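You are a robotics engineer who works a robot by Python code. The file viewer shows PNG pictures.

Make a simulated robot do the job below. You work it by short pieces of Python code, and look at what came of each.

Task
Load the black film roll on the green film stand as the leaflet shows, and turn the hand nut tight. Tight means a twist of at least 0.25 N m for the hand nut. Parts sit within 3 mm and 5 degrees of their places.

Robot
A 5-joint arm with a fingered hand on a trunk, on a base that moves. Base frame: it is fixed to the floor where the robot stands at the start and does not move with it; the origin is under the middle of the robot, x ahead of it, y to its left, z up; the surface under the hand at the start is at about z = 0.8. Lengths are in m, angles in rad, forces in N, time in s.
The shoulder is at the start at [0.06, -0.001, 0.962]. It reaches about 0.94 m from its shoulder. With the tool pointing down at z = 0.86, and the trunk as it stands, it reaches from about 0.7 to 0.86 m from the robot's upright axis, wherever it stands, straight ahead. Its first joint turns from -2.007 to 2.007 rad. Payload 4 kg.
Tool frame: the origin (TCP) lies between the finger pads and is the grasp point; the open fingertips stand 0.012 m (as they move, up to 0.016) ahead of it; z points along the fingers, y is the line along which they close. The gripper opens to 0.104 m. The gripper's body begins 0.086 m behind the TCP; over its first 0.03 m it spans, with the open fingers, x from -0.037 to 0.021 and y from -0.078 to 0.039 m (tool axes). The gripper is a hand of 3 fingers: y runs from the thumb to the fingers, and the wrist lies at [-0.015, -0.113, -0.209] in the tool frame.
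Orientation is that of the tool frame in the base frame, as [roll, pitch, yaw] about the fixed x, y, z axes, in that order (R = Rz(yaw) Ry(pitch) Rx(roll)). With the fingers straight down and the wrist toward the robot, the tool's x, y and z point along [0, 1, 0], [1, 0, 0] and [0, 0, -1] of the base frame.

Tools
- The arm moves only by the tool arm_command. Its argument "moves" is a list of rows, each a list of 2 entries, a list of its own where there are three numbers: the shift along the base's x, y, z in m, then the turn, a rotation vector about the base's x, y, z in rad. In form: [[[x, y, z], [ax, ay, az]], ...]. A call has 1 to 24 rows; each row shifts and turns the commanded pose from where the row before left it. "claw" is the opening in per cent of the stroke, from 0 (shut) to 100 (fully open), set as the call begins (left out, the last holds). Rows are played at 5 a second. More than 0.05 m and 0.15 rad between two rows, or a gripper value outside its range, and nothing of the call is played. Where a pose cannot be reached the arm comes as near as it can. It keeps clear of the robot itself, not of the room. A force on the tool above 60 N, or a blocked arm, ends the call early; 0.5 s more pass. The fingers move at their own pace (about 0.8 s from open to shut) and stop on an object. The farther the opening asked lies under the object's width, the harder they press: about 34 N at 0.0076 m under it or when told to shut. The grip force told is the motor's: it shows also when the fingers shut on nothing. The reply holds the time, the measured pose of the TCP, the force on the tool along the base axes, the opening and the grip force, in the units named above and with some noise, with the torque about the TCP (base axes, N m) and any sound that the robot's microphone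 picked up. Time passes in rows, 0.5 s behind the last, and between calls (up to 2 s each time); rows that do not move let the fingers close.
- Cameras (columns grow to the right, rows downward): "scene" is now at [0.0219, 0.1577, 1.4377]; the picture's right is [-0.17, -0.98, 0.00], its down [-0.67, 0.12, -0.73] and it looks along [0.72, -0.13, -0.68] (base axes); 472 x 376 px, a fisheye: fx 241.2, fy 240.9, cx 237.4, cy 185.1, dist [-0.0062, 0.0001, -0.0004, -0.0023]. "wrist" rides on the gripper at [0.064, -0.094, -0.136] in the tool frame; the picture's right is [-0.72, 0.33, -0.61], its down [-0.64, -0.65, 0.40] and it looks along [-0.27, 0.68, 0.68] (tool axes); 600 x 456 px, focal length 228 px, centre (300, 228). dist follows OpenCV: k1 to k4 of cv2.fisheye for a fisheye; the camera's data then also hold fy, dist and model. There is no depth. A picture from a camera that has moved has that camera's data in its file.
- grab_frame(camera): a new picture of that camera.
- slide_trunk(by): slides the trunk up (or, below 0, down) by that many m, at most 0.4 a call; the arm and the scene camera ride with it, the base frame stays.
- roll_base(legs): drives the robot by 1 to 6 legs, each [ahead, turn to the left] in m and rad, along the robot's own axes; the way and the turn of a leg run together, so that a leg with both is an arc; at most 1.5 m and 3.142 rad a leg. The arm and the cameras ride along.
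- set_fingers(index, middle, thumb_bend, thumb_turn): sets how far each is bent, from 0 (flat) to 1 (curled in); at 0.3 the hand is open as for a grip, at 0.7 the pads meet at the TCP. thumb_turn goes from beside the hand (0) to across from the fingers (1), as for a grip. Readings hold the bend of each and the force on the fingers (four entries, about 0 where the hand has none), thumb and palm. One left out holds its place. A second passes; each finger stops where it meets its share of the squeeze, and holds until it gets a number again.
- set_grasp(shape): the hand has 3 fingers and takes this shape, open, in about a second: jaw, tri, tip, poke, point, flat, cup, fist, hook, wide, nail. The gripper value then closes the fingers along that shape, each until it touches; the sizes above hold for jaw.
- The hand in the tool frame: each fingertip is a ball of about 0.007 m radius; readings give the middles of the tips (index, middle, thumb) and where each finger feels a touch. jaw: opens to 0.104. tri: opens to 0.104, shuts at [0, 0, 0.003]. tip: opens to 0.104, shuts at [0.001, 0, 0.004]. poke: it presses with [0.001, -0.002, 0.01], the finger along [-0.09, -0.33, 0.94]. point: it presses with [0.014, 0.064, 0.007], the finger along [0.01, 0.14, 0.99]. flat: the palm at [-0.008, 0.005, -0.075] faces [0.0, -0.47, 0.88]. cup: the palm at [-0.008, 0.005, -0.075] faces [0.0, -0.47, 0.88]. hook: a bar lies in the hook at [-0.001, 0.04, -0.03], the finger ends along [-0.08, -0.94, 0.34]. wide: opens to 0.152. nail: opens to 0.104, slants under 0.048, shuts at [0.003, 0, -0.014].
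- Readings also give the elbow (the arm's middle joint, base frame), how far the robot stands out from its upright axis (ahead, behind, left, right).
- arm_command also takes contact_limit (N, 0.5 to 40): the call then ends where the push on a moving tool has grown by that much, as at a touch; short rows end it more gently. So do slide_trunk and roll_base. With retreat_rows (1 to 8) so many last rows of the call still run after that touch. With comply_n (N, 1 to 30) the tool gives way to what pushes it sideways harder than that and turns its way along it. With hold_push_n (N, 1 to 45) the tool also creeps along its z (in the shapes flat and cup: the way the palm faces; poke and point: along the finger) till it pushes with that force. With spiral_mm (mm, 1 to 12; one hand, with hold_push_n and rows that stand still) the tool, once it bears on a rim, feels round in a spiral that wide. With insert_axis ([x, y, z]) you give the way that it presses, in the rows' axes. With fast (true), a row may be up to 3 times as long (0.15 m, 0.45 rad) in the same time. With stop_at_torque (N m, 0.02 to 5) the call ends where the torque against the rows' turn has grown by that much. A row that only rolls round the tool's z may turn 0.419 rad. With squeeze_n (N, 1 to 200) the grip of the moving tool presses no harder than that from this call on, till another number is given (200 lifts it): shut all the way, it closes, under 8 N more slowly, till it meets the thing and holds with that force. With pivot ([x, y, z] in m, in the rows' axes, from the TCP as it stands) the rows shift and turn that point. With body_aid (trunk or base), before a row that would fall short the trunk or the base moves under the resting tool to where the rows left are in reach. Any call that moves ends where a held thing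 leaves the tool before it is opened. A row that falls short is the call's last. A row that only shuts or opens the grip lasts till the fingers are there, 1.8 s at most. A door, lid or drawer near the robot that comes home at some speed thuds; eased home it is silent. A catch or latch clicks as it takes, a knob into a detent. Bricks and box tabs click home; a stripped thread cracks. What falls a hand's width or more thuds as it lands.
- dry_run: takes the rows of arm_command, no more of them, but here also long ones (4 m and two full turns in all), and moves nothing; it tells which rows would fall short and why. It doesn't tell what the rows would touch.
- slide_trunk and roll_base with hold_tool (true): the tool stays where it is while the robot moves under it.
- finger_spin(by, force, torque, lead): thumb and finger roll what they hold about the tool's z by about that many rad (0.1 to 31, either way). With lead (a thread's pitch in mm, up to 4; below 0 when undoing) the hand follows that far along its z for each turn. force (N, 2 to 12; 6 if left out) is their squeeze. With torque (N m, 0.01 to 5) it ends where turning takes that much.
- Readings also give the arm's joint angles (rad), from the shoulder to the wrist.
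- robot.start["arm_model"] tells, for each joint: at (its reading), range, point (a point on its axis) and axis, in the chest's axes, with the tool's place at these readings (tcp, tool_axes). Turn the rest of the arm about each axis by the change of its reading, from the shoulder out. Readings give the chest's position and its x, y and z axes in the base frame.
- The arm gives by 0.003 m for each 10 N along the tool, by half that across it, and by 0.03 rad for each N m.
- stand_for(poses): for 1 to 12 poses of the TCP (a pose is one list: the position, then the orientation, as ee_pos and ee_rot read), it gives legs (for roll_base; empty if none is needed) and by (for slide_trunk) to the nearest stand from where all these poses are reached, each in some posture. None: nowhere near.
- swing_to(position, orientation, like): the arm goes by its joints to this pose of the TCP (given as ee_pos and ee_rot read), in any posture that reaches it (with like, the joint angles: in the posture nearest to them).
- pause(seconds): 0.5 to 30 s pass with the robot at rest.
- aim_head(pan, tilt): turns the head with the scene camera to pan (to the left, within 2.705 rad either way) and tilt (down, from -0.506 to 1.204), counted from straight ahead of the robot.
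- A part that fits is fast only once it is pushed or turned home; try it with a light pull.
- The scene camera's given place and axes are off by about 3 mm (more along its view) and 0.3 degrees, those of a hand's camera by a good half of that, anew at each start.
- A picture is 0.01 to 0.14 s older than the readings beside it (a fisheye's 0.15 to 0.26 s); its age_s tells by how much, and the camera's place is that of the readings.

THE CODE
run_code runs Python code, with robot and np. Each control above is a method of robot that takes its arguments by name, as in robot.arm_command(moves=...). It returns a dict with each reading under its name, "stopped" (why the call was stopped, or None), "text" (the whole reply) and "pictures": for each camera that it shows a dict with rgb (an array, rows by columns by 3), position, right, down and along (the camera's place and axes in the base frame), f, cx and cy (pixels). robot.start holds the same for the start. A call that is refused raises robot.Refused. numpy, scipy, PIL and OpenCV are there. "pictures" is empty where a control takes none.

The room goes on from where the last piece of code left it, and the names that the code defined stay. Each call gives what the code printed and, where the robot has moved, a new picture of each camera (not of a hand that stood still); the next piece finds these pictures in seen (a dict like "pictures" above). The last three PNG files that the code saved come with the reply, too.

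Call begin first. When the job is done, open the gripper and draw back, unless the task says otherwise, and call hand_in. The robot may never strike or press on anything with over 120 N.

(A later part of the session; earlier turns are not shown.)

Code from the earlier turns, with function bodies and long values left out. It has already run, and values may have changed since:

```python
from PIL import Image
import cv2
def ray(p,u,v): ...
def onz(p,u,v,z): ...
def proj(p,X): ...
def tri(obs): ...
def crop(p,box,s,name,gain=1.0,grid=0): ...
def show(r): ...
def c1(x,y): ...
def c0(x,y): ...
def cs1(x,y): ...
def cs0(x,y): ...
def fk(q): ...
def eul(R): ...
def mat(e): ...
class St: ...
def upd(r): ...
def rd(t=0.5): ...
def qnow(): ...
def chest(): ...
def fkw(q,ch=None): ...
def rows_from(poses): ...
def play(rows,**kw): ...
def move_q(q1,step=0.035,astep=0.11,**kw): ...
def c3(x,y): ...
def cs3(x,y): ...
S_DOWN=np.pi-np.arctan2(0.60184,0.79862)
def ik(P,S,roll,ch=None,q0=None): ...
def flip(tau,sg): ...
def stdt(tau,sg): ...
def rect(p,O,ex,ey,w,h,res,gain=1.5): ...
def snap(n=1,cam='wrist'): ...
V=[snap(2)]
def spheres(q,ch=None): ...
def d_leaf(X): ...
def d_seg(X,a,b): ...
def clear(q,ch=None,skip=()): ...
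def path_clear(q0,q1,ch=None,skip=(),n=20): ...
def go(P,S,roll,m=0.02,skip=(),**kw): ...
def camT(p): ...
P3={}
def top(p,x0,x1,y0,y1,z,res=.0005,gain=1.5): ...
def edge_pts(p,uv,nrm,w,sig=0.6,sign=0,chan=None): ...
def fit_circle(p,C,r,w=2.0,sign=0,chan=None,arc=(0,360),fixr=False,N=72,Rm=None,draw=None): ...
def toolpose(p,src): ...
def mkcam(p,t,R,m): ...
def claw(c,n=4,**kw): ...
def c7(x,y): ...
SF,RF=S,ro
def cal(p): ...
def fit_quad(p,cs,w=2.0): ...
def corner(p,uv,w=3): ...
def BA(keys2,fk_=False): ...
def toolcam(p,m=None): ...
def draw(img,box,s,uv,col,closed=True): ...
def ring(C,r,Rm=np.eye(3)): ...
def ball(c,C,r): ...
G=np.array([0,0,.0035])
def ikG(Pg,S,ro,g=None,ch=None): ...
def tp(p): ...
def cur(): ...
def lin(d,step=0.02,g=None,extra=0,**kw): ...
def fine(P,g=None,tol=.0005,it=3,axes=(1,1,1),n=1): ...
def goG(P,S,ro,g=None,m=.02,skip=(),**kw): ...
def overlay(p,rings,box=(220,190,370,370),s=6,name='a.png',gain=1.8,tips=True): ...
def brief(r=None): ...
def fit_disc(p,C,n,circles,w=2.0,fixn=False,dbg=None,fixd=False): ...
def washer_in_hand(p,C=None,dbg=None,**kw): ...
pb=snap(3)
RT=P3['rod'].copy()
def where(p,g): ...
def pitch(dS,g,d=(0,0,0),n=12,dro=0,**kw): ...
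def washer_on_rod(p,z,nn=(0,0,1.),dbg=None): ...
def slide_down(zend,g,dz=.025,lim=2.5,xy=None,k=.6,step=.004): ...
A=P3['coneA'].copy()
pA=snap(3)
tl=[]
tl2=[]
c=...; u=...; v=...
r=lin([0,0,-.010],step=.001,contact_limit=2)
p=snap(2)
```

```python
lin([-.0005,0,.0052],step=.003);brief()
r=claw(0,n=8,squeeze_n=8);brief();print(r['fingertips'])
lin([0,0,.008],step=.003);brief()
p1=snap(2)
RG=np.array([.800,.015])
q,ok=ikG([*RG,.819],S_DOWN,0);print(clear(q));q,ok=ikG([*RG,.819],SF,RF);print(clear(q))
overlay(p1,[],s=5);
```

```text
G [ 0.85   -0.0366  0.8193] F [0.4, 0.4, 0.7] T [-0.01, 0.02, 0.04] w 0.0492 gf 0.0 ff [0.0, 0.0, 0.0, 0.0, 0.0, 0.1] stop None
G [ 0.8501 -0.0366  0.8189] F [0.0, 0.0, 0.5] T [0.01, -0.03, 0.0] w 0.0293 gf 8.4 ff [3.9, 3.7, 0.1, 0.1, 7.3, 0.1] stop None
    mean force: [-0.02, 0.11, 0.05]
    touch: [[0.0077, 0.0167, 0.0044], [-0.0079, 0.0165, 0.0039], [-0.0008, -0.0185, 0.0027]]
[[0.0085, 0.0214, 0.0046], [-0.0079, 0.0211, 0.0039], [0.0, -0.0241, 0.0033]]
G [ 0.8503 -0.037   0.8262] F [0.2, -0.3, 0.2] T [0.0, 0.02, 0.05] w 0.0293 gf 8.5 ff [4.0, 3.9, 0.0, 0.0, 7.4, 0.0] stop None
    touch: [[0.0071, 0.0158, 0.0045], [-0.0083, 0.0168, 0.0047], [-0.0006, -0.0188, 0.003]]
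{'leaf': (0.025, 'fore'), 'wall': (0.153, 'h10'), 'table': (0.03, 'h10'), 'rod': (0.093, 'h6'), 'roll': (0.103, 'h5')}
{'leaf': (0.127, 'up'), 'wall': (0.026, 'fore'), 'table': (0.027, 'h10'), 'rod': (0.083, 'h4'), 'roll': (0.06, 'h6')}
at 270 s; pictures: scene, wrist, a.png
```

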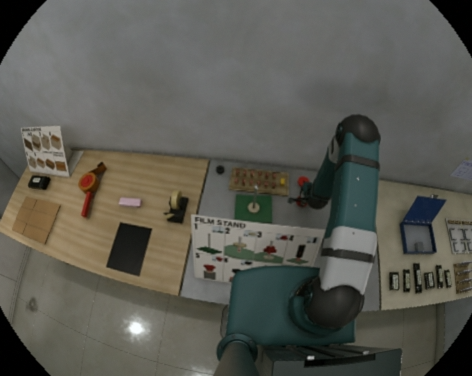

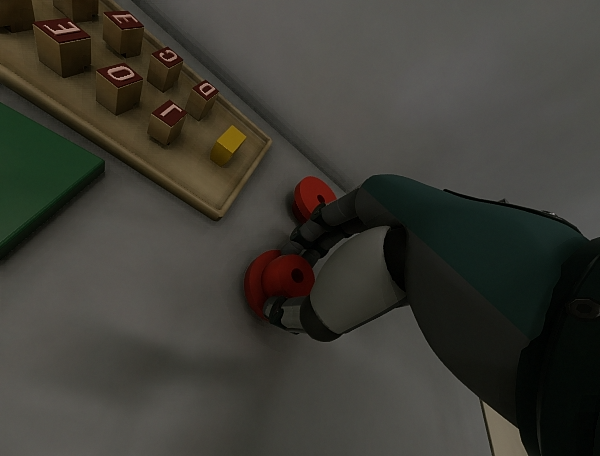

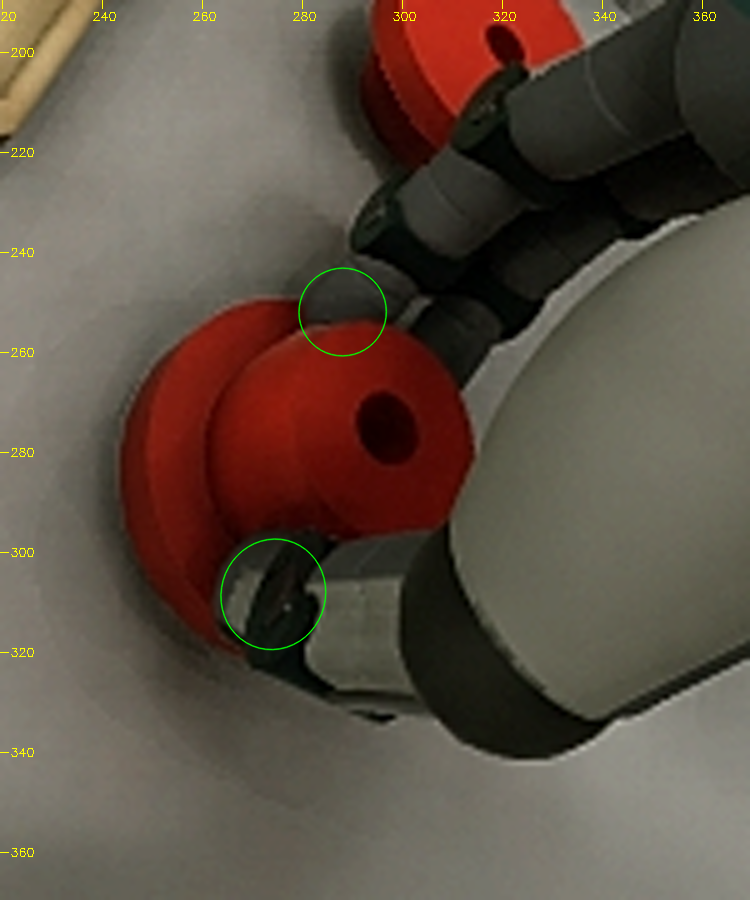

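```python
t,R=cur();X=t+R@G
lin([RG[0]-X[0],RG[1]-X[1],0],step=.005,contact_limit=4);brief()
r=lin([0,0,-.011],step=.001,contact_limit=2);brief()
r=claw(50,n=5);brief()
lin([0,0,.03],step=.006);lin([.02,0,.07],step=.015)
p=snap(2);c=cal(p);A2=np.array([*RG,A[2]]);A2,r_,e,fr=fit_circle(c,A2,.005,3,sign=1);print(A2,r_,e)
goG([.80,.02,1.2],S_DOWN+.2,0)
upd(robot.set_grasp(shape='tip'));claw(48,n=2)
goG([.77,.02,1.22],S_DOWN+.6,-1.2)
goG([.75,.02,1.15],SF,RF)
goG([.79,.015,.92],SF,RF)
p=snap(2);c=cal(p);print(fit_circle(c,A2,.005,3,sign=1))
```

```text
G [0.7999 0.0149 0.8265] F [0.7, -0.3, 0.3] T [0.0, 0.01, 0.01] w 0.0293 gf 8.2 ff [3.7, 4.0, 0.1, 0.0, 7.4, 0.0] stop None
    touch: [[0.0068, 0.0159, 0.0039], [-0.0085, 0.0172, 0.0036], [-0.0007, -0.018, 0.0031]]
STOPPED stopped in row 11: the force on the tool changed by as much as was asked; the commanded pose now lies on the row's line, as far along as the tool got
G [0.8006 0.0149 0.8184] F [-0.5, 0.6, 0.7] T [0.0, 0.03, -0.01] w 0.0295 gf 8.2 ff [3.8, 3.4, 0.0, 0.1, 8.1, 0.0] stop stopped in row 11: the force on the tool changed by as much as was asked; the commanded pose now lies on the row's line, as far along as the tool got
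    touch: [[0.0074, 0.0154, 0.0037], [-0.0084, 0.0178, 0.0039], [0.0009, -0.0197, 0.0033]]
G [0.8008 0.0149 0.8184] F [-0.6, -0.2, -0.9] T [-0.01, 0.0, 0.0] w 0.0518 gf 0.1 ff [0.0, 0.1, 0.1, 0.1, 0.1, 0.0] stop None
    mean force: [-0.08, 0.03, 0.11]
[0.8    0.0146 0.8296] 0.005235854035572034 0.06845376807428818
(array([0.8015, 0.0139, 0.8296]), np.float64(0.004721662310155196), np.float64(0.23484308217569277), np.float64(0.5694444444444444))
at 296 s; pictures: scene, wrist
```

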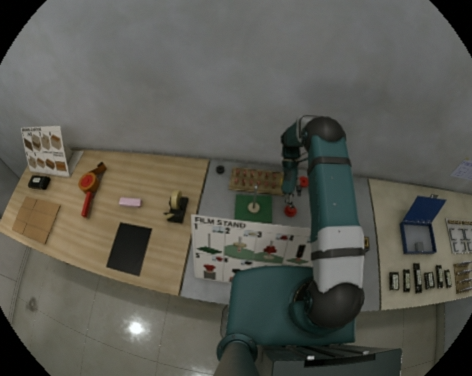

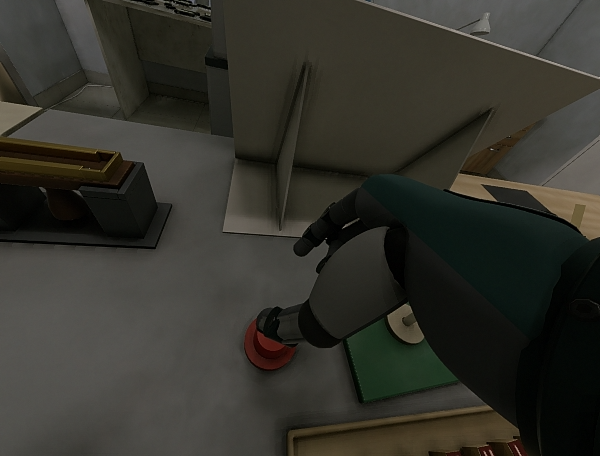

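```python
goG(A2+[0,0,.018],SF,RF,step=.02)
p=fine(A2+[0,0,.012],tol=.001,it=1,n=2);c=cal(p);A3,r_,e,fr=fit_circle(c,A2,.005,3,sign=1);print(A3,r_,e,fr)
a=overlay(p,[(A3,.005),(A3,.0158)],s=5,name=None)
X=where(p,G);r=lin([A3[0]-X[0],A3[1]-X[1],.8178-X[2]],step=.004,contact_limit=2.5);brief()
p=snap(2);c=cal(p);print(where(p,G),fit_circle(c,A3,.005,3,sign=1),p['tips'])
b=overlay(p,[(A3,.005),(A3,.0158)],s=5,name=None)
Image.fromarray(np.hstack([a,b])).save('a.png');print(clear(qnow()))
```

```text
fine err [ 0.5435  0.3188 -0.4106]
[0.7998 0.0152 0.8296] 0.005279456466616869 0.05967954761752159 1.0
G [0.7998 0.0154 0.8164] F [-0.2, -0.7, 0.2] T [-0.02, 0.02, 0.0] w 0.0499 gf 0.0 ff [0.0, 0.0, 0.0, 0.0, 0.0, 0.1] stop None
[0.8002 0.0152 0.817 ] (array([0.8002, 0.0146, 0.8296]), np.float64(0.0052845974725696755), np.float64(0.07470626357959455), np.float64(1.0)) [[ 0.0001  0.0327  0.0041]
 [-0.0095 -0.0042 -0.047 ]
 [-0.0004 -0.0324  0.0032]]
{'leaf': (0.124, 'up'), 'wall': (0.024, 'fore'), 'table': (0.025, 'h10'), 'rod': (0.083, 'h4'), 'roll': (0.06, 'h6')}
at 301 s; pictures: scene, wrist, a.png
```

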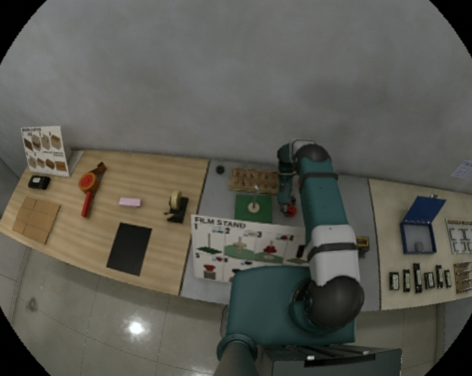

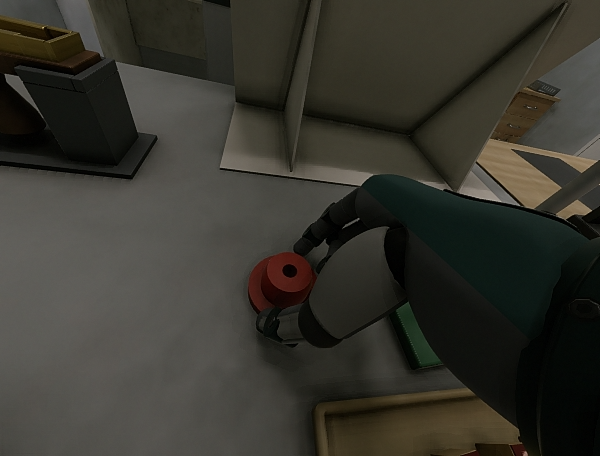

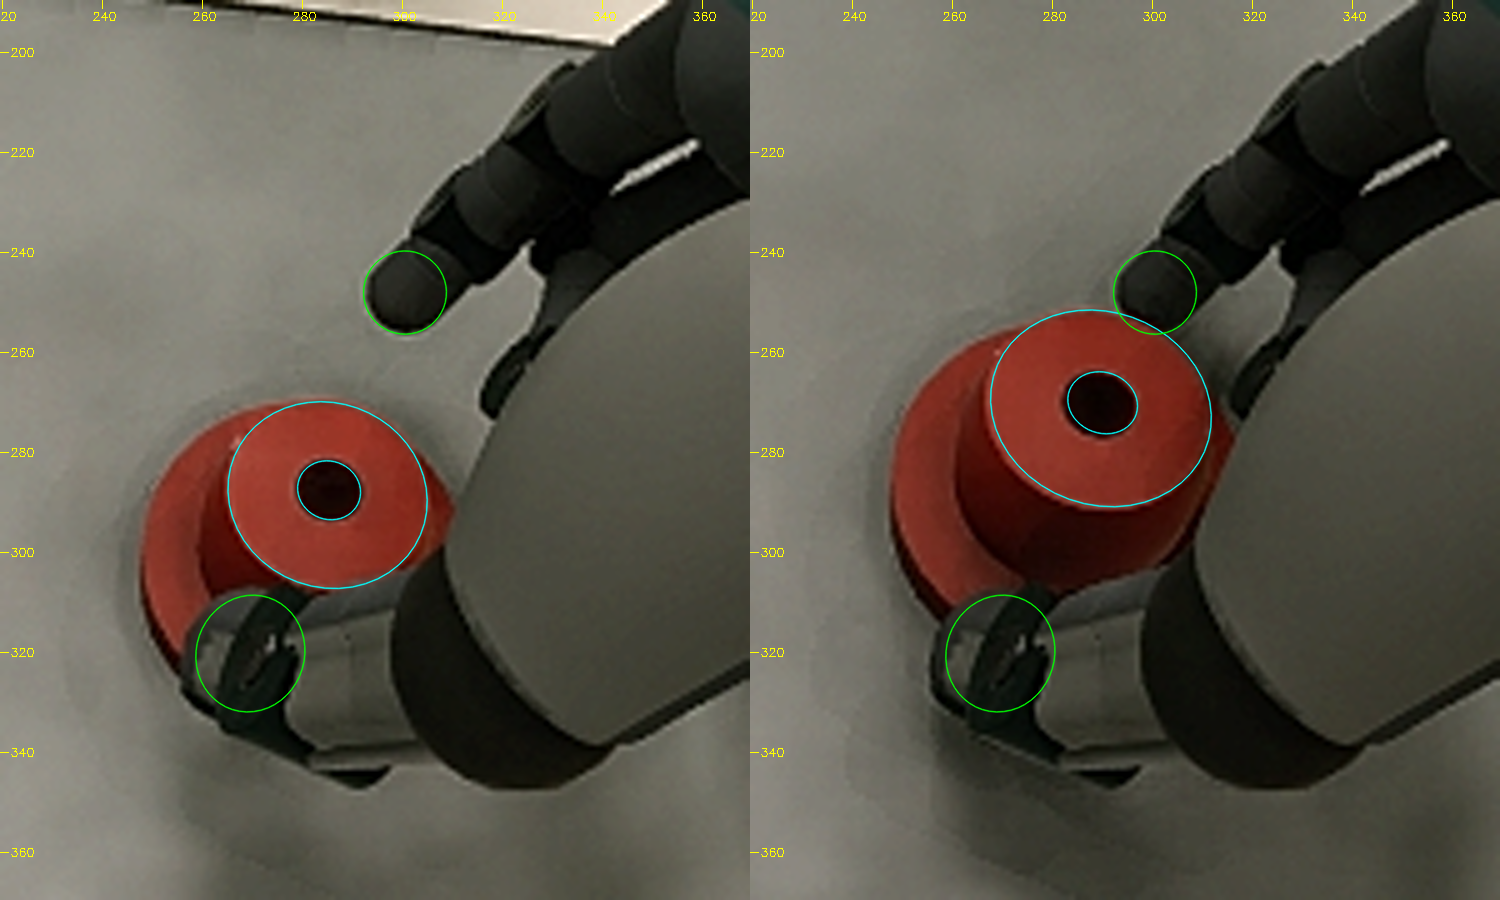

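```python
lin([0,0,.0016]);p0=snap(1);print(where(p0,G))
r=claw(0,n=8,squeeze_n=7);brief();print(r['fingertips'])
p1=snap(2)
lin([0,0,.01],step=.003);brief()
ACIRC=[(.0158,0,[(0,360)],dict(chan=[-1,0,0])),(.0053,0,[(0,360)],dict(sign=1))]
ACIRC=[(.0158,0,[(150,330)],dict(chan=[-1,0,0])),(.0158,0,[(20,60),(85,115)],dict(chan=[-1,.5,.5])),(.0053,0,[(0,360)],dict(sign=1))]
def cone_in_hand(p,C=None,dbg=None,**kw):
    t,R=tp(p);up=R.T@[0,0,1.]
    if C is None: C=G+.0115*up
    C,n,e,dr=fit_disc(p,C,up,ACIRC,dbg=dbg,w=2.5,**kw);print('hand',C*1000,'world',t+R@C,'normal',R@n,round(e,2),round(dr,2));return C,n
Ca,na=cone_in_hand(p0);cone_in_hand(p1)
p2=snap(3);cone_in_hand(p2)
rd(8);p3=snap(3);Ca,na=cone_in_hand(p3,dbg='a.png');brief()
```

```text
[0.7996 0.0154 0.8181]
G [0.8004 0.0152 0.8185] F [0.4, -1.0, 0.4] T [0.02, -0.03, 0.0] w 0.035 gf 4.3 ff [3.2, 0.1, 0.1, 0.1, 3.2, 0.1] stop None
    mean force: [-0.03, -0.01, 0.19]
    touch: [[0.0008, 0.0202, 0.0051], -, [-0.0025, -0.0225, 0.0062]]
[[0.0003, 0.0237, 0.0036], [-0.0088, -0.0034, -0.054], [0.0012, -0.0251, 0.0027]]
G [0.7993 0.0156 0.8288] F [-0.8, -0.5, -0.4] T [-0.01, 0.03, 0.02] w 0.0335 gf 3.1 ff [2.6, 0.0, 0.1, 0.0, 2.7, 0.0] stop None
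    touch: [[0.0014, 0.0187, 0.005], -, [0.0008, -0.0188, 0.0032]]
hand [ 6.2231 -0.988  -7.3538] world [0.8002 0.0145 0.8306] normal [ 0.0089 -0.0045  0.9999] 0.06 -0.07
hand [ 6.5501 -0.4021 -7.4076] world [0.8    0.0145 0.8311] normal [ 0.013  -0.0063  0.9999] 0.05 -0.07
hand [ 6.2229 -0.3465 -6.9687] world [0.7993 0.0152 0.8411] normal [ 0.0172 -0.0157  0.9997] 0.05 -0.06
hand [ 6.2422 -0.3794 -7.0126] world [0.7994 0.0152 0.8412] normal [ 0.0161 -0.0161  0.9997] 0.05 -0.06
G [0.7999 0.0156 0.8288] F [-0.5, 0.2, 0.2] T [0.04, -0.02, -0.01] w 0.0337 gf 3.2 ff [2.6, 0.0, 0.1, 0.0, 2.7, 0.1] stop None
    mean force: [-0.03, 0.35, -0.23]
    touch: [[0.0013, 0.0191, 0.0044], -, [0.0013, -0.0191, 0.0038]]
at 316 s; pictures: scene, wrist, a.png
```

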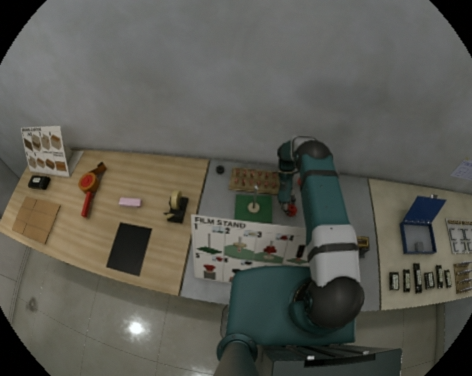

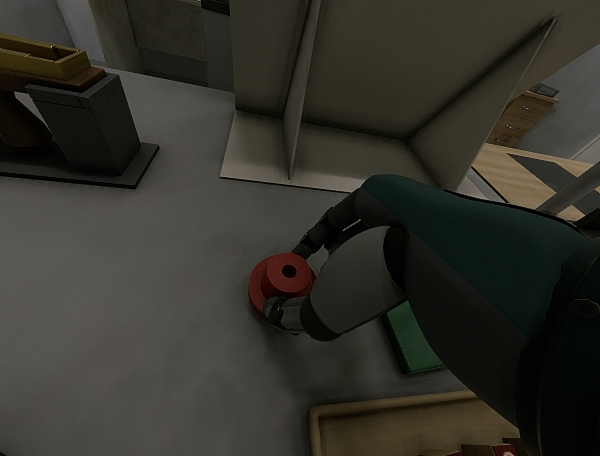

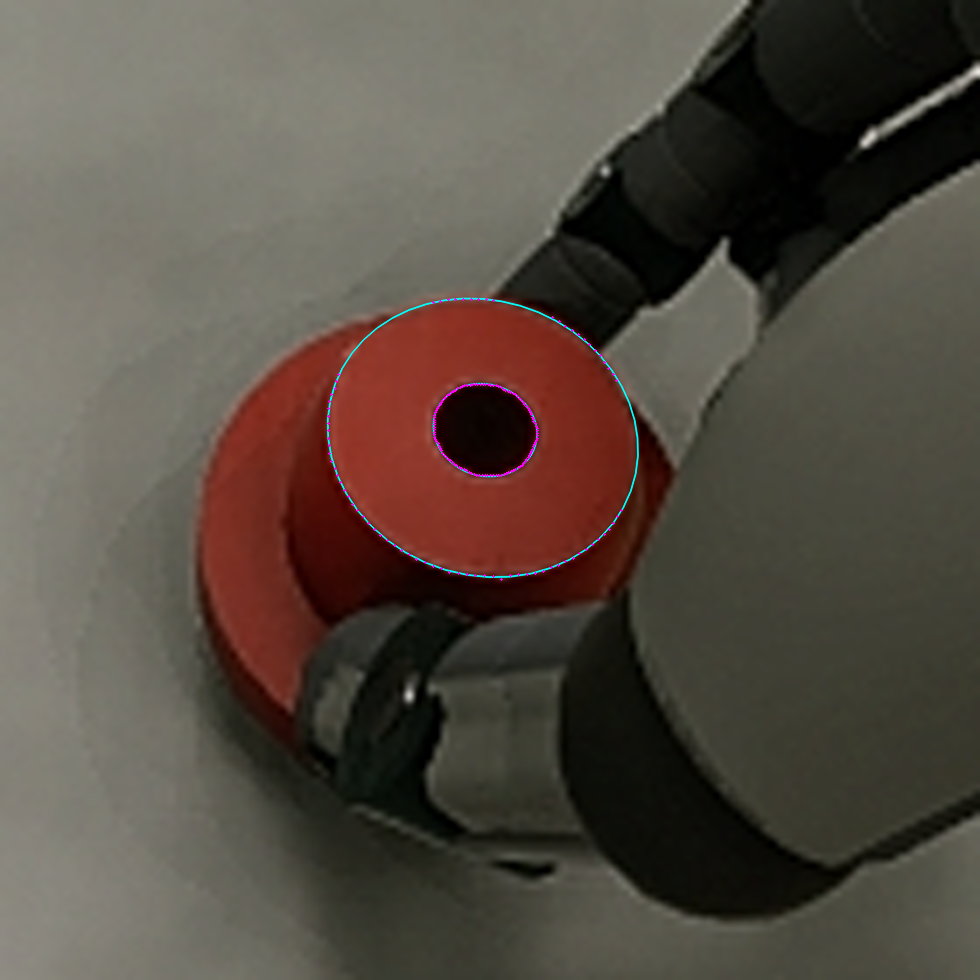

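```python
r=claw(0,n=8,squeeze_n=9);brief();print(r['fingertips'])
p2=snap(2);cone_in_hand(p2,Ca)
rd(5);p3=snap(2);Ca,na=cone_in_hand(p3,Ca);brief()
```

```text
G [0.7999 0.0156 0.8288] F [0.1, 0.1, -0.2] T [0.0, -0.03, -0.03] w 0.0338 gf 4.0 ff [3.4, 0.0, 0.0, 0.0, 3.7, 0.0] stop None
    mean force: [-0.04, -0.04, -0.41]
    touch: [[0.0017, 0.0182, 0.0038], -, [0.0008, -0.0186, 0.0041]]
[[-0.0014, 0.0241, 0.0047], [-0.0088, -0.0048, -0.0551], [0.0, -0.0238, 0.0031]]
hand [ 6.2423 -0.2136 -7.2135] world [0.7993 0.0153 0.8413] normal [ 0.0102 -0.0101  0.9999] 0.06 -0.06
hand [ 6.4486 -0.0856 -6.9991] world [0.799  0.0152 0.8412] normal [0.0315 0.006  0.9995] 0.06 -0.07
G [0.7999 0.0156 0.8288] F [0.3, 0.0, -1.0] T [0.02, 0.01, -0.01] w 0.0343 gf 3.8 ff [3.6, 0.0, 0.1, 0.1, 4.0, 0.1] stop None
    mean force: [0.05, -0.29, -0.3]
    touch: [[0.0002, 0.0193, 0.0043], -, [0.0011, -0.0187, 0.0036]]
at 324 s; pictures: scene, wrist
```

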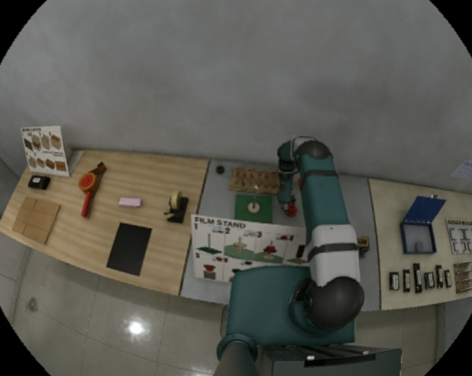

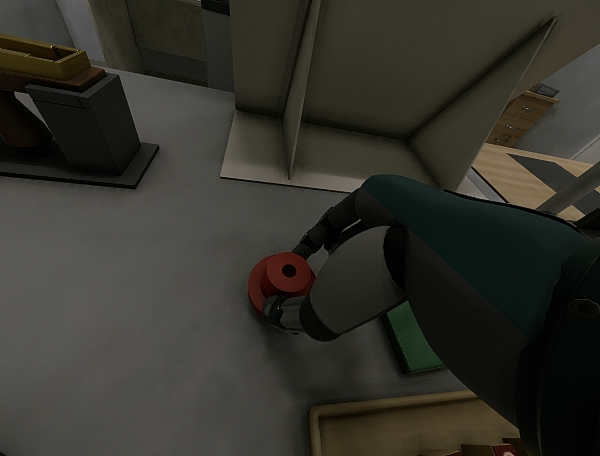

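```python
lin([-.015,0,.06],step=.01)
goG([.785,.02,1.05],SF,RF,step=.02)
goG([.79,.13,1.05],SF,RF,step=.02)
goG([.797,.225,1.04],SF,RF,step=.015)
p=snap(3);Ca,na=cone_in_hand(p,Ca);brief()
c=cal(p);u,v=proj(c,RT)[0].astype(int)
print(fit_circle(c,[*RT[:2],.823],.024,3,chan=[-1,.5,0]))
overlay(p,[(RT,.004),([*RT[:2],.823],.024)],box=(u-40,v-25,u+80,v+110),s=7,tips=False);
```

```text
hand [ 6.4198 -0.1749 -6.9426] world [0.7956 0.2233 1.0508] normal [0.026  0.0098 0.9996] 0.07 -0.07
G [0.7952 0.2244 1.0385] F [-0.5, 1.0, -0.1] T [0.03, 0.01, -0.03] w 0.0346 gf 4.2 ff [3.3, 0.0, 0.1, 0.0, 3.8, 0.1] stop None
    mean force: [0.32, -0.36, -0.45]
    touch: [[0.0004, 0.0196, 0.0043], -, [0.0009, -0.0183, 0.0041]]
(array([0.7952, 0.1765, 0.823 ]), np.float64(0.023941647368488042), np.float64(0.04616502178172311), np.float64(0.9305555555555556))
at 332 s; pictures: scene, wrist, a.png
```

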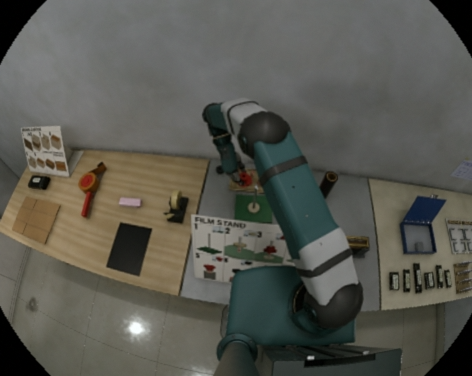

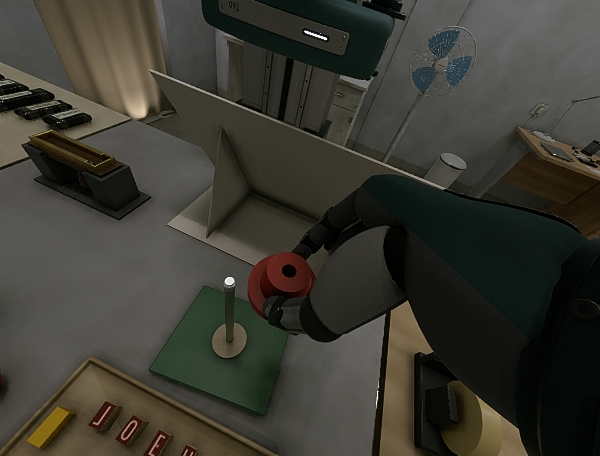

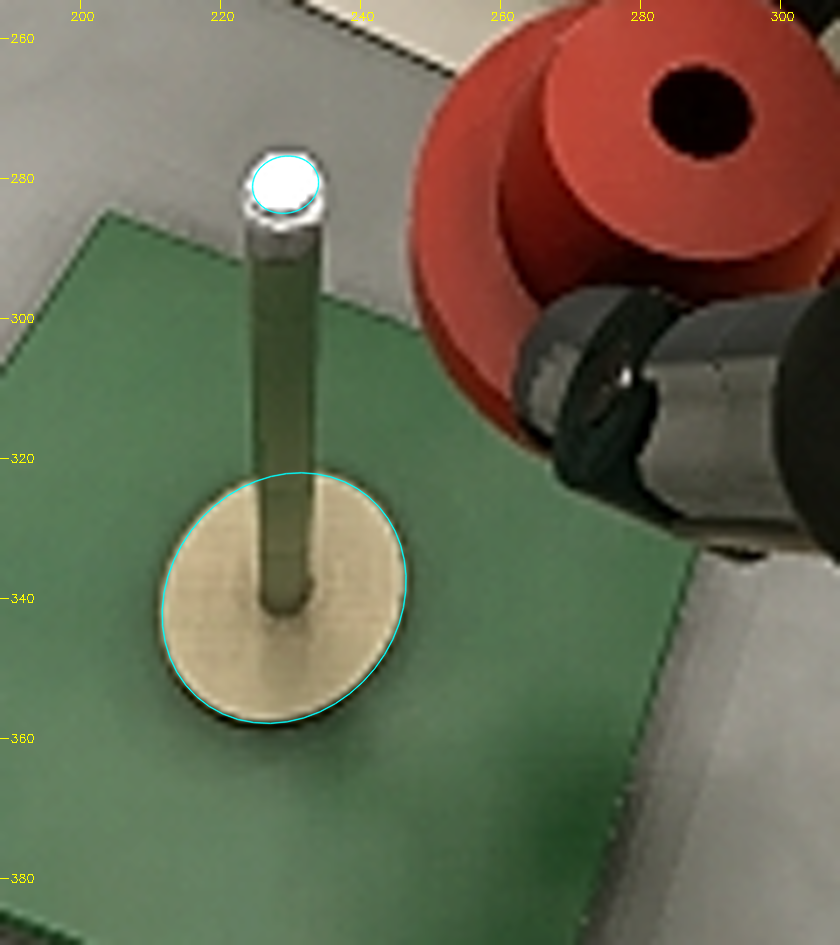

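```python
ACIRC=ACIRC[:3]+[(.0275,-.0205,[(115,190)],dict(chan=[-1,.5,.5]))]
C0,n0=cone_in_hand(p0,Ca);Ca,na=cone_in_hand(p,Ca,dbg='b.png')
t,R=tp(p0);up0=R.T@[0,0,1.]
na2=na-(n0-up0);na2/=np.linalg.norm(na2);print(tp(p)[1]@na2)
ga=Ca-.0295*na2
RT[:2]=[.7954,.1768]
def fine2(P,g,tol=.0005,it=5,k=.6,n=1):
    for i in range(it+1):
        p=snap(n);e=np.array(P)-where(p,g)
        if np.linalg.norm(e[:2])<tol or i==it: break
        lin(e*k,g=g)
    print('fine err',e*1000,i);return p
goG(RT+[0,0,.012],SF,RF,g=ga,step=.01,skip=('rod',))
X=where(snap(),ga);lin(RT+[0,0,.004]-X,g=ga,step=.003)
p=fine2(RT+[0,0,.004],ga)
r=lin([0,0,-.014],step=.001,contact_limit=2);brief()
p=snap(2);print((where(p,ga)-RT)*1000);brief();cone_in_hand(p,Ca)
overlay(p,[],box=(220,220,350,400),s=6,tips=False);
```

```text
hand [ 6.2199 -0.9912 -7.3581] world [0.8002 0.0145 0.8306] normal [ 0.0062 -0.0089  0.9999] 0.05 -0.07
hand [ 6.5145 -0.3275 -7.1718] world [0.7957 0.2233 1.051 ] normal [0.0209 0.001  0.9998] 0.07 -0.07
[0.0114 0.0062 0.9999]
fine err [-0.0326  0.4191 -0.8412] 1
G [0.7961 0.1778 1.0054] F [-0.2, 0.9, 0.2] T [-0.02, 0.0, 0.01] w 0.0351 gf 3.7 ff [3.3, 0.0, 0.0, 0.0, 3.6, 0.0] stop None
    touch: [[0.0011, 0.0176, 0.004], -, [0.0015, -0.0192, 0.0032]]
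[ 0.2004 -0.0131 -9.6538]
G [0.7961 0.1778 1.0054] F [0.1, -0.3, -0.5] T [0.0, -0.04, -0.01] w 0.0351 gf 4.1 ff [3.4, 0.0, 0.1, 0.1, 3.6, 0.1] stop None
    mean force: [-0.15, 0.09, -0.25]
    touch: [[0.0011, 0.0186, 0.0043], -, [-0.0002, -0.019, 0.0041]]
hand [ 6.2392 -0.6125 -7.3706] world [0.7964 0.1774 1.0176] normal [ 0.0251 -0.0009  0.9997] 0.06 -0.05
at 340 s; pictures: scene, wrist, b.png, a.png
```

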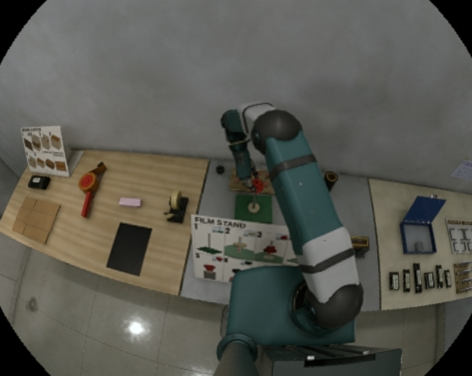

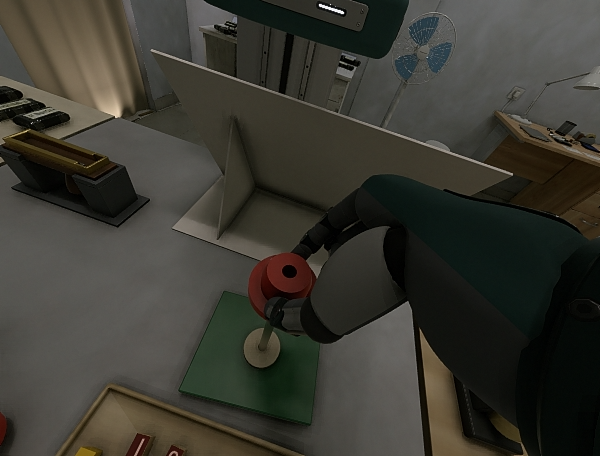

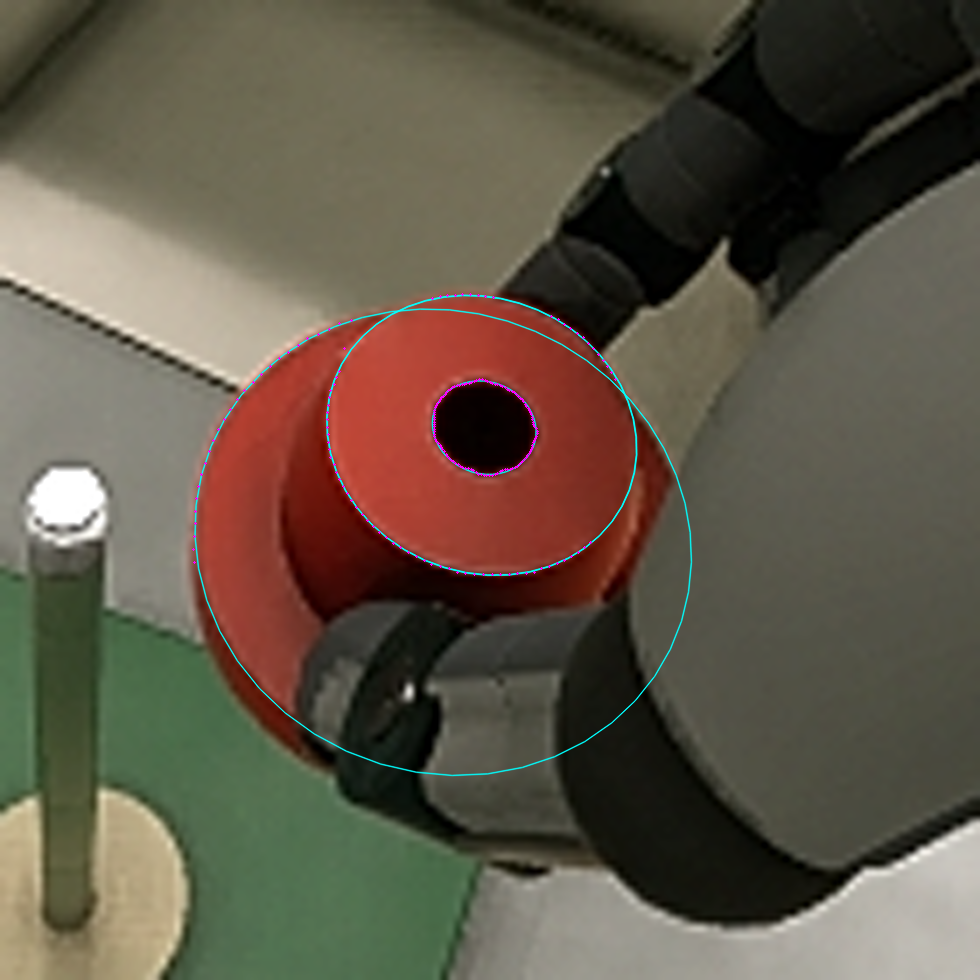

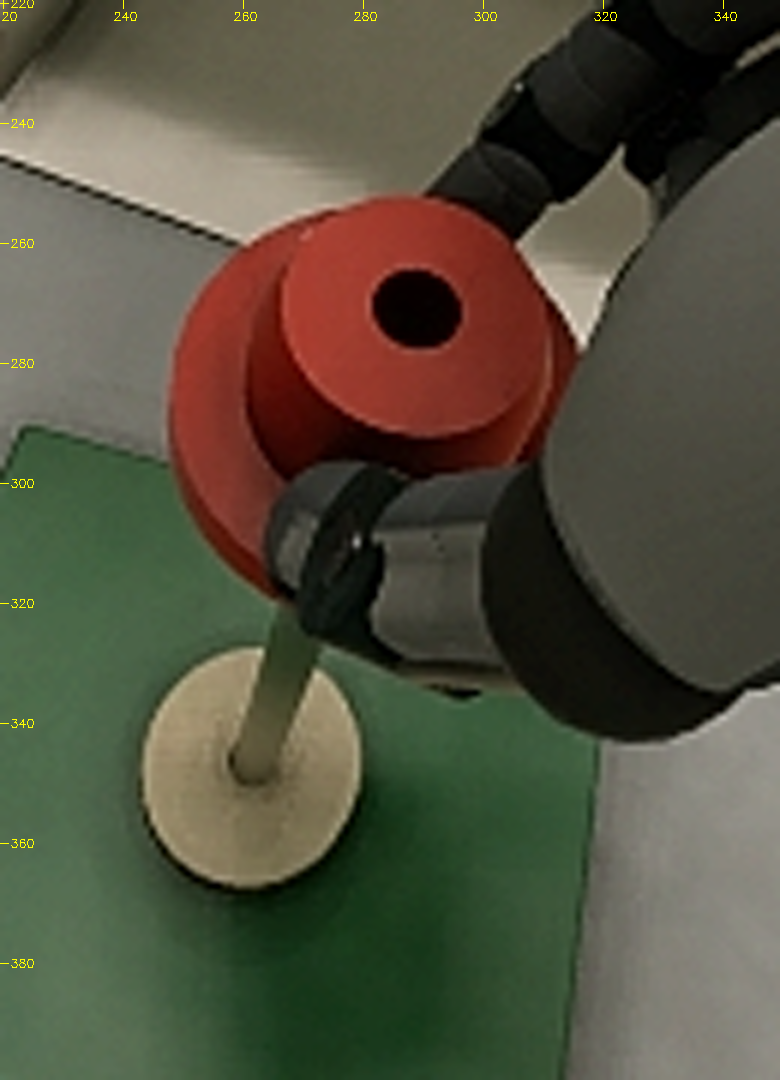

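```python
ga=Ca-.0295*(tp(p)[1].T@[0,0,1.])
xy=where(p,ga)[:2]*.5+RT[:2]*.5
p=slide_down(.95,ga,dz=.013,lim=2.5,xy=xy,step=.002)
a=overlay(p,[],box=(220,190,370,370),s=5,tips=False,name=None)
if where(p,ga)[2]<.953:
    p=slide_down(.83,ga,dz=.02,lim=2.5,xy=xy)
b=overlay(p,[],box=(220,190,370,370),s=5,tips=False,name=None)
Image.fromarray(np.hstack([a,b])).save('a.png')
```

```text
[0.796  0.1771 0.9881] F [0.09, -0.04, -0.18] ff [3.4, 0.0, 0.0, 0.1, 3.6, 0.1] w 0.0351 [[0.0008, 0.0193, 0.0037], None, [-0.0009, -0.0192, 0.0035]]
[0.7957 0.1764 0.9747] F [0.17, -0.34, -0.3] ff [3.3, 0.0, 0.1, 0.1, 3.6, 0.0] w 0.0334 [[0.0005, 0.0183, 0.004], None, [0.0003, -0.0183, 0.0037]]
[0.7956 0.1771 0.9615] F [0.5, 0.05, -0.18] ff [3.3, 0.0, 0.0, 0.0, 3.9, 0.0] w 0.0334 [[0.0016, 0.0174, 0.0032], None, [0.0009, -0.0193, 0.0039]]
[0.7964 0.1769 0.9501] F [0.27, 0.12, -0.28] ff [3.4, 0.1, 0.0, 0.0, 3.8, 0.0] w 0.0326 [[0.0015, 0.0174, 0.0046], None, [0.0006, -0.0177, 0.0038]]
[0.7965 0.1769 0.9501] F [0.06, 0.28, -0.93] ff [3.4, 0.0, 0.1, 0.1, 3.7, 0.0] w 0.0326 [[0.0013, 0.0182, 0.0039], None, [0.0006, -0.0188, 0.0047]]
STOPPED stopped in row 6: the force on the tool changed by as much as was asked; the commanded pose now lies on the row's line, as far along as the tool got
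G [0.7948 0.1781 0.9489] F [1.1, 1.5, 0.0] T [-0.02, 0.02, 0.01] w 0.0311 gf 7.1 ff [5.4, 0.0, 0.1, 0.0, 6.2, 0.0] stop stopped in row 6: the force on the tool changed by as much as was asked; the commanded pose now lies on the row's line, as far along as the tool got
    touch: [[0.0006, 0.018, 0.0047], -, [0.0014, -0.0193, 0.0045]]
at 350 s; pictures: scene, wrist, a.png
```

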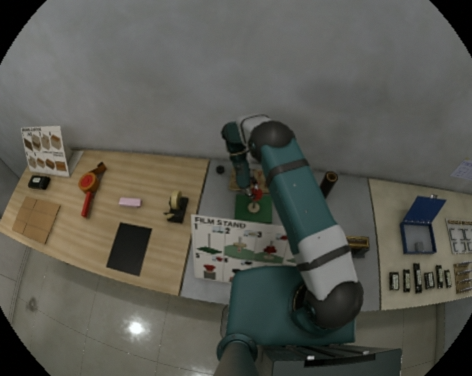

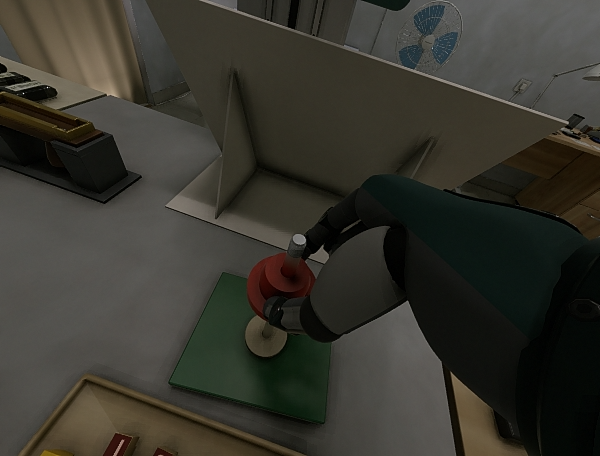

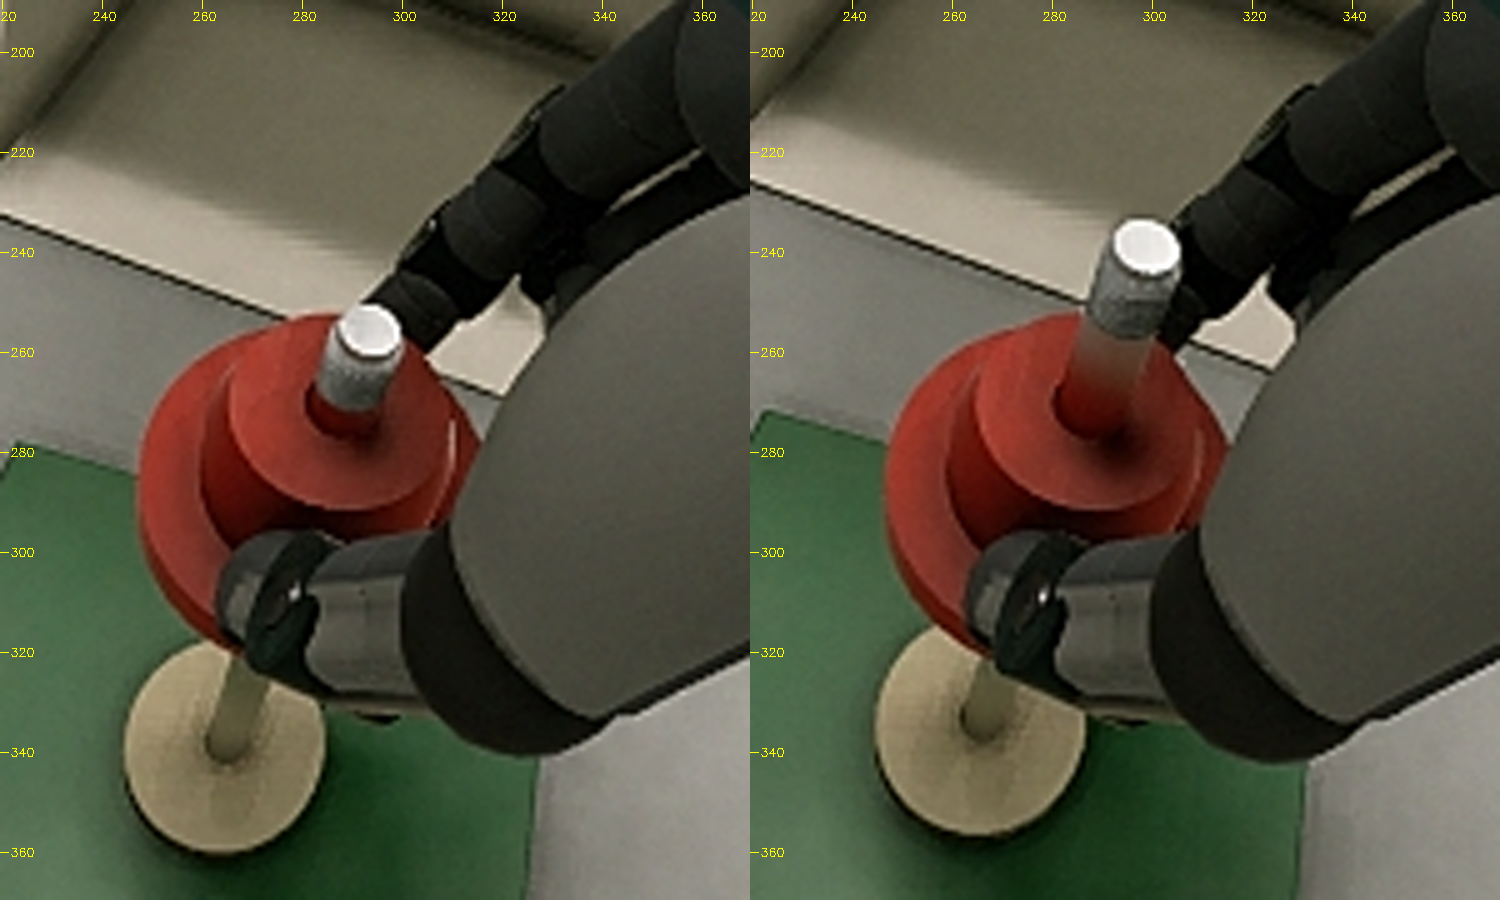

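```python
def slide_f(zend,g,dz=.015,lim=3.5,step=.003,kf=.0003,maxstop=3):
    ns=0
    while True:
        r=rd(.7);t,R=cur();X=t+R@g;F=np.array(r['mean force'])
        print(X.round(4),'F',F,'ff',r['finger forces'],'w',r['grip_width'])
        d=min(dz,X[2]-zend)
        if d<.001 or ns>=maxstop: return
        if r['finger forces'][4]<.4 or max(r['finger forces'][:2])<.4: print('grip weak');return
        e=np.clip(F[:2]*kf,-.0007,.0007)
        r=lin([e[0],e[1],-d],step=step,g=g,contact_limit=lim)
        if r['stopped']: ns+=1
slide_f(.829,ga)
p=snap(2);overlay(p,[],box=(220,190,370,370),s=5,tips=False);
```

```text
[0.7951 0.177  0.9319] F [ 0.82  0.69 -0.5 ] ff [3.2, 0.0, 0.0, 0.0, 4.2, 0.0] w 0.0338
[0.7953 0.1771 0.918 ] F [1.77 1.04 0.12] ff [3.1, 0.1, 0.1, 0.1, 4.9, 0.0] w 0.0335
[0.7965 0.1775 0.9027] F [-0.15 -0.12 -0.24] ff [3.5, 0.1, 0.0, 0.1, 3.7, 0.1] w 0.0337
[0.7965 0.1777 0.8891] F [ 0.07 -0.05 -0.45] ff [3.2, 0.0, 0.1, 0.0, 3.3, 0.0] w 0.0339
[0.7964 0.1773 0.8727] F [-0.22 -0.17 -0.38] ff [3.3, 0.0, 0.1, 0.1, 3.4, 0.0] w 0.0346
[0.7974 0.1771 0.8582] F [0.12 0.35 0.01] ff [3.4, 0.1, 0.1, 0.0, 3.4, 0.1] w 0.0346
[0.7968 0.1768 0.8431] F [-0.49  0.59 -0.58] ff [3.5, 0.0, 0.0, 0.0, 3.4, 0.1] w 0.0342
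[0.7966 0.1777 0.8283] F [-0.18  0.23 -0.65] ff [3.3, 0.1, 0.0, 0.0, 3.2, 0.0] w 0.0342
at 367 s; pictures: scene, wrist, a.png
```

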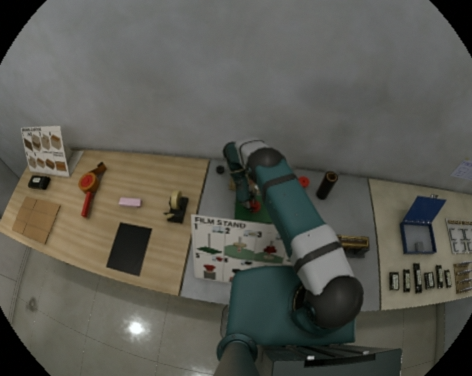

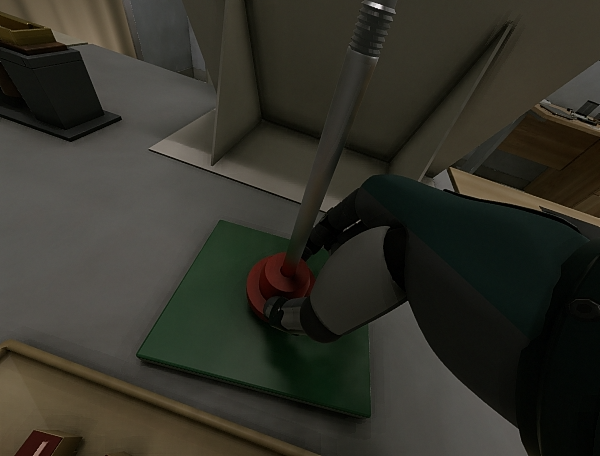

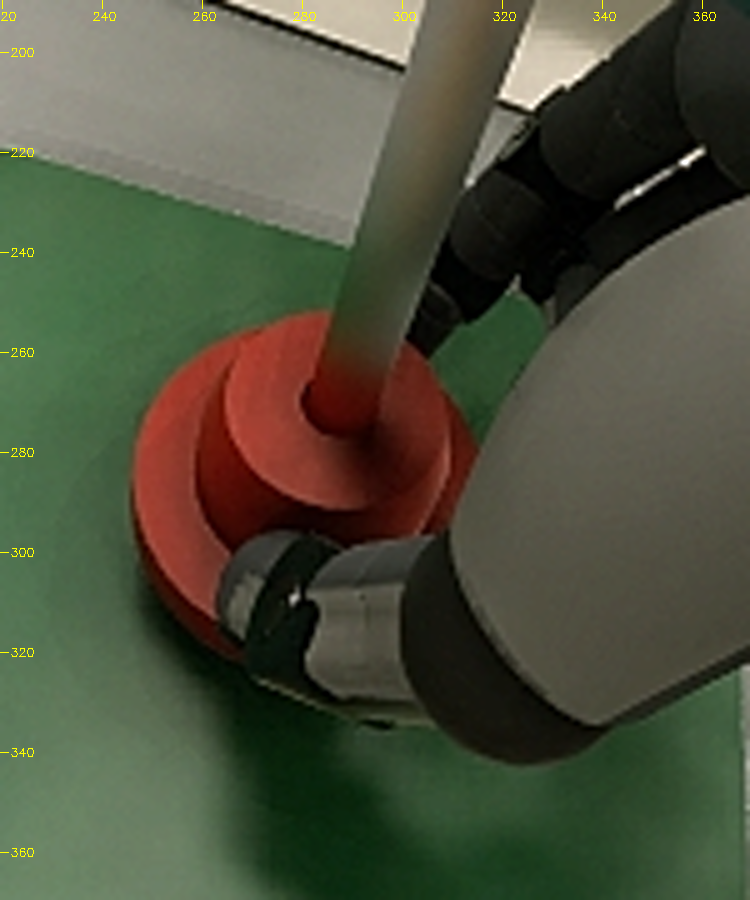

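```python
r=lin([0,0,-.010],step=.001,contact_limit=2.5);brief();t,R=cur();print(t+R@ga)
r=claw(60,n=6);brief()
t,R=cur();lin([0,0,.004]);lin(-R[:,2]*.04,step=.008,contact_limit=4);brief()
lin([0,.04,.05],step=.015,contact_limit=4);brief()
p=snap(3);c=cal(p)
print(fit_circle(c,[*RT[:2],.8525],.0158,3,chan=[-1,0,0]))
overlay(p,[([*RT[:2],.8525],.0158),([*RT[:2],.832],.0275),(RT,.004)],box=(150,130,310,350),s=5,tips=False);
```

```text
STOPPED stopped in row 8: the force on the tool changed by as much as was asked; the commanded pose now lies on the row's line, as far along as the tool got
G [0.7959 0.1793 0.8407] F [0.0, -0.2, 1.2] T [0.02, -0.02, -0.02] w 0.0332 gf 5.6 ff [4.6, 0.1, 0.1, 0.0, 4.9, 0.0] stop stopped in row 8: the force on the tool changed by as much as was asked; the commanded pose now lies on the row's line, as far along as the tool got
    touch: [[0.0014, 0.018, 0.0045], -, [-0.0004, -0.0195, 0.0049]]
[0.7962 0.1783 0.8237]
G [0.7965 0.1784 0.8405] F [-0.4, -0.2, 0.1] T [0.04, 0.03, 0.0] w 0.0616 gf 0.0 ff [0.0, 0.0, 0.0, 0.0, 0.0, 0.0] stop None
    mean force: [-0.12, 0.37, 0.12]
G [0.7981 0.1958 0.8808] F [-0.5, -0.3, 0.0] T [-0.01, 0.0, 0.0] w 0.0616 gf 0.0 ff [0.1, 0.1, 0.0, 0.0, 0.1, 0.0] stop None
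G [0.7971 0.2363 0.9308] F [-1.1, 0.1, -0.2] T [0.0, 0.03, 0.0] w 0.0616 gf 0.0 ff [0.1, 0.0, 0.0, 0.1, 0.0, 0.1] stop None
(array([0.7954, 0.1761, 0.8525]), np.float64(0.015977824667585395), np.float64(0.08356040727713275), np.float64(0.7222222222222222))
at 377 s; pictures: scene, wrist, a.png
```

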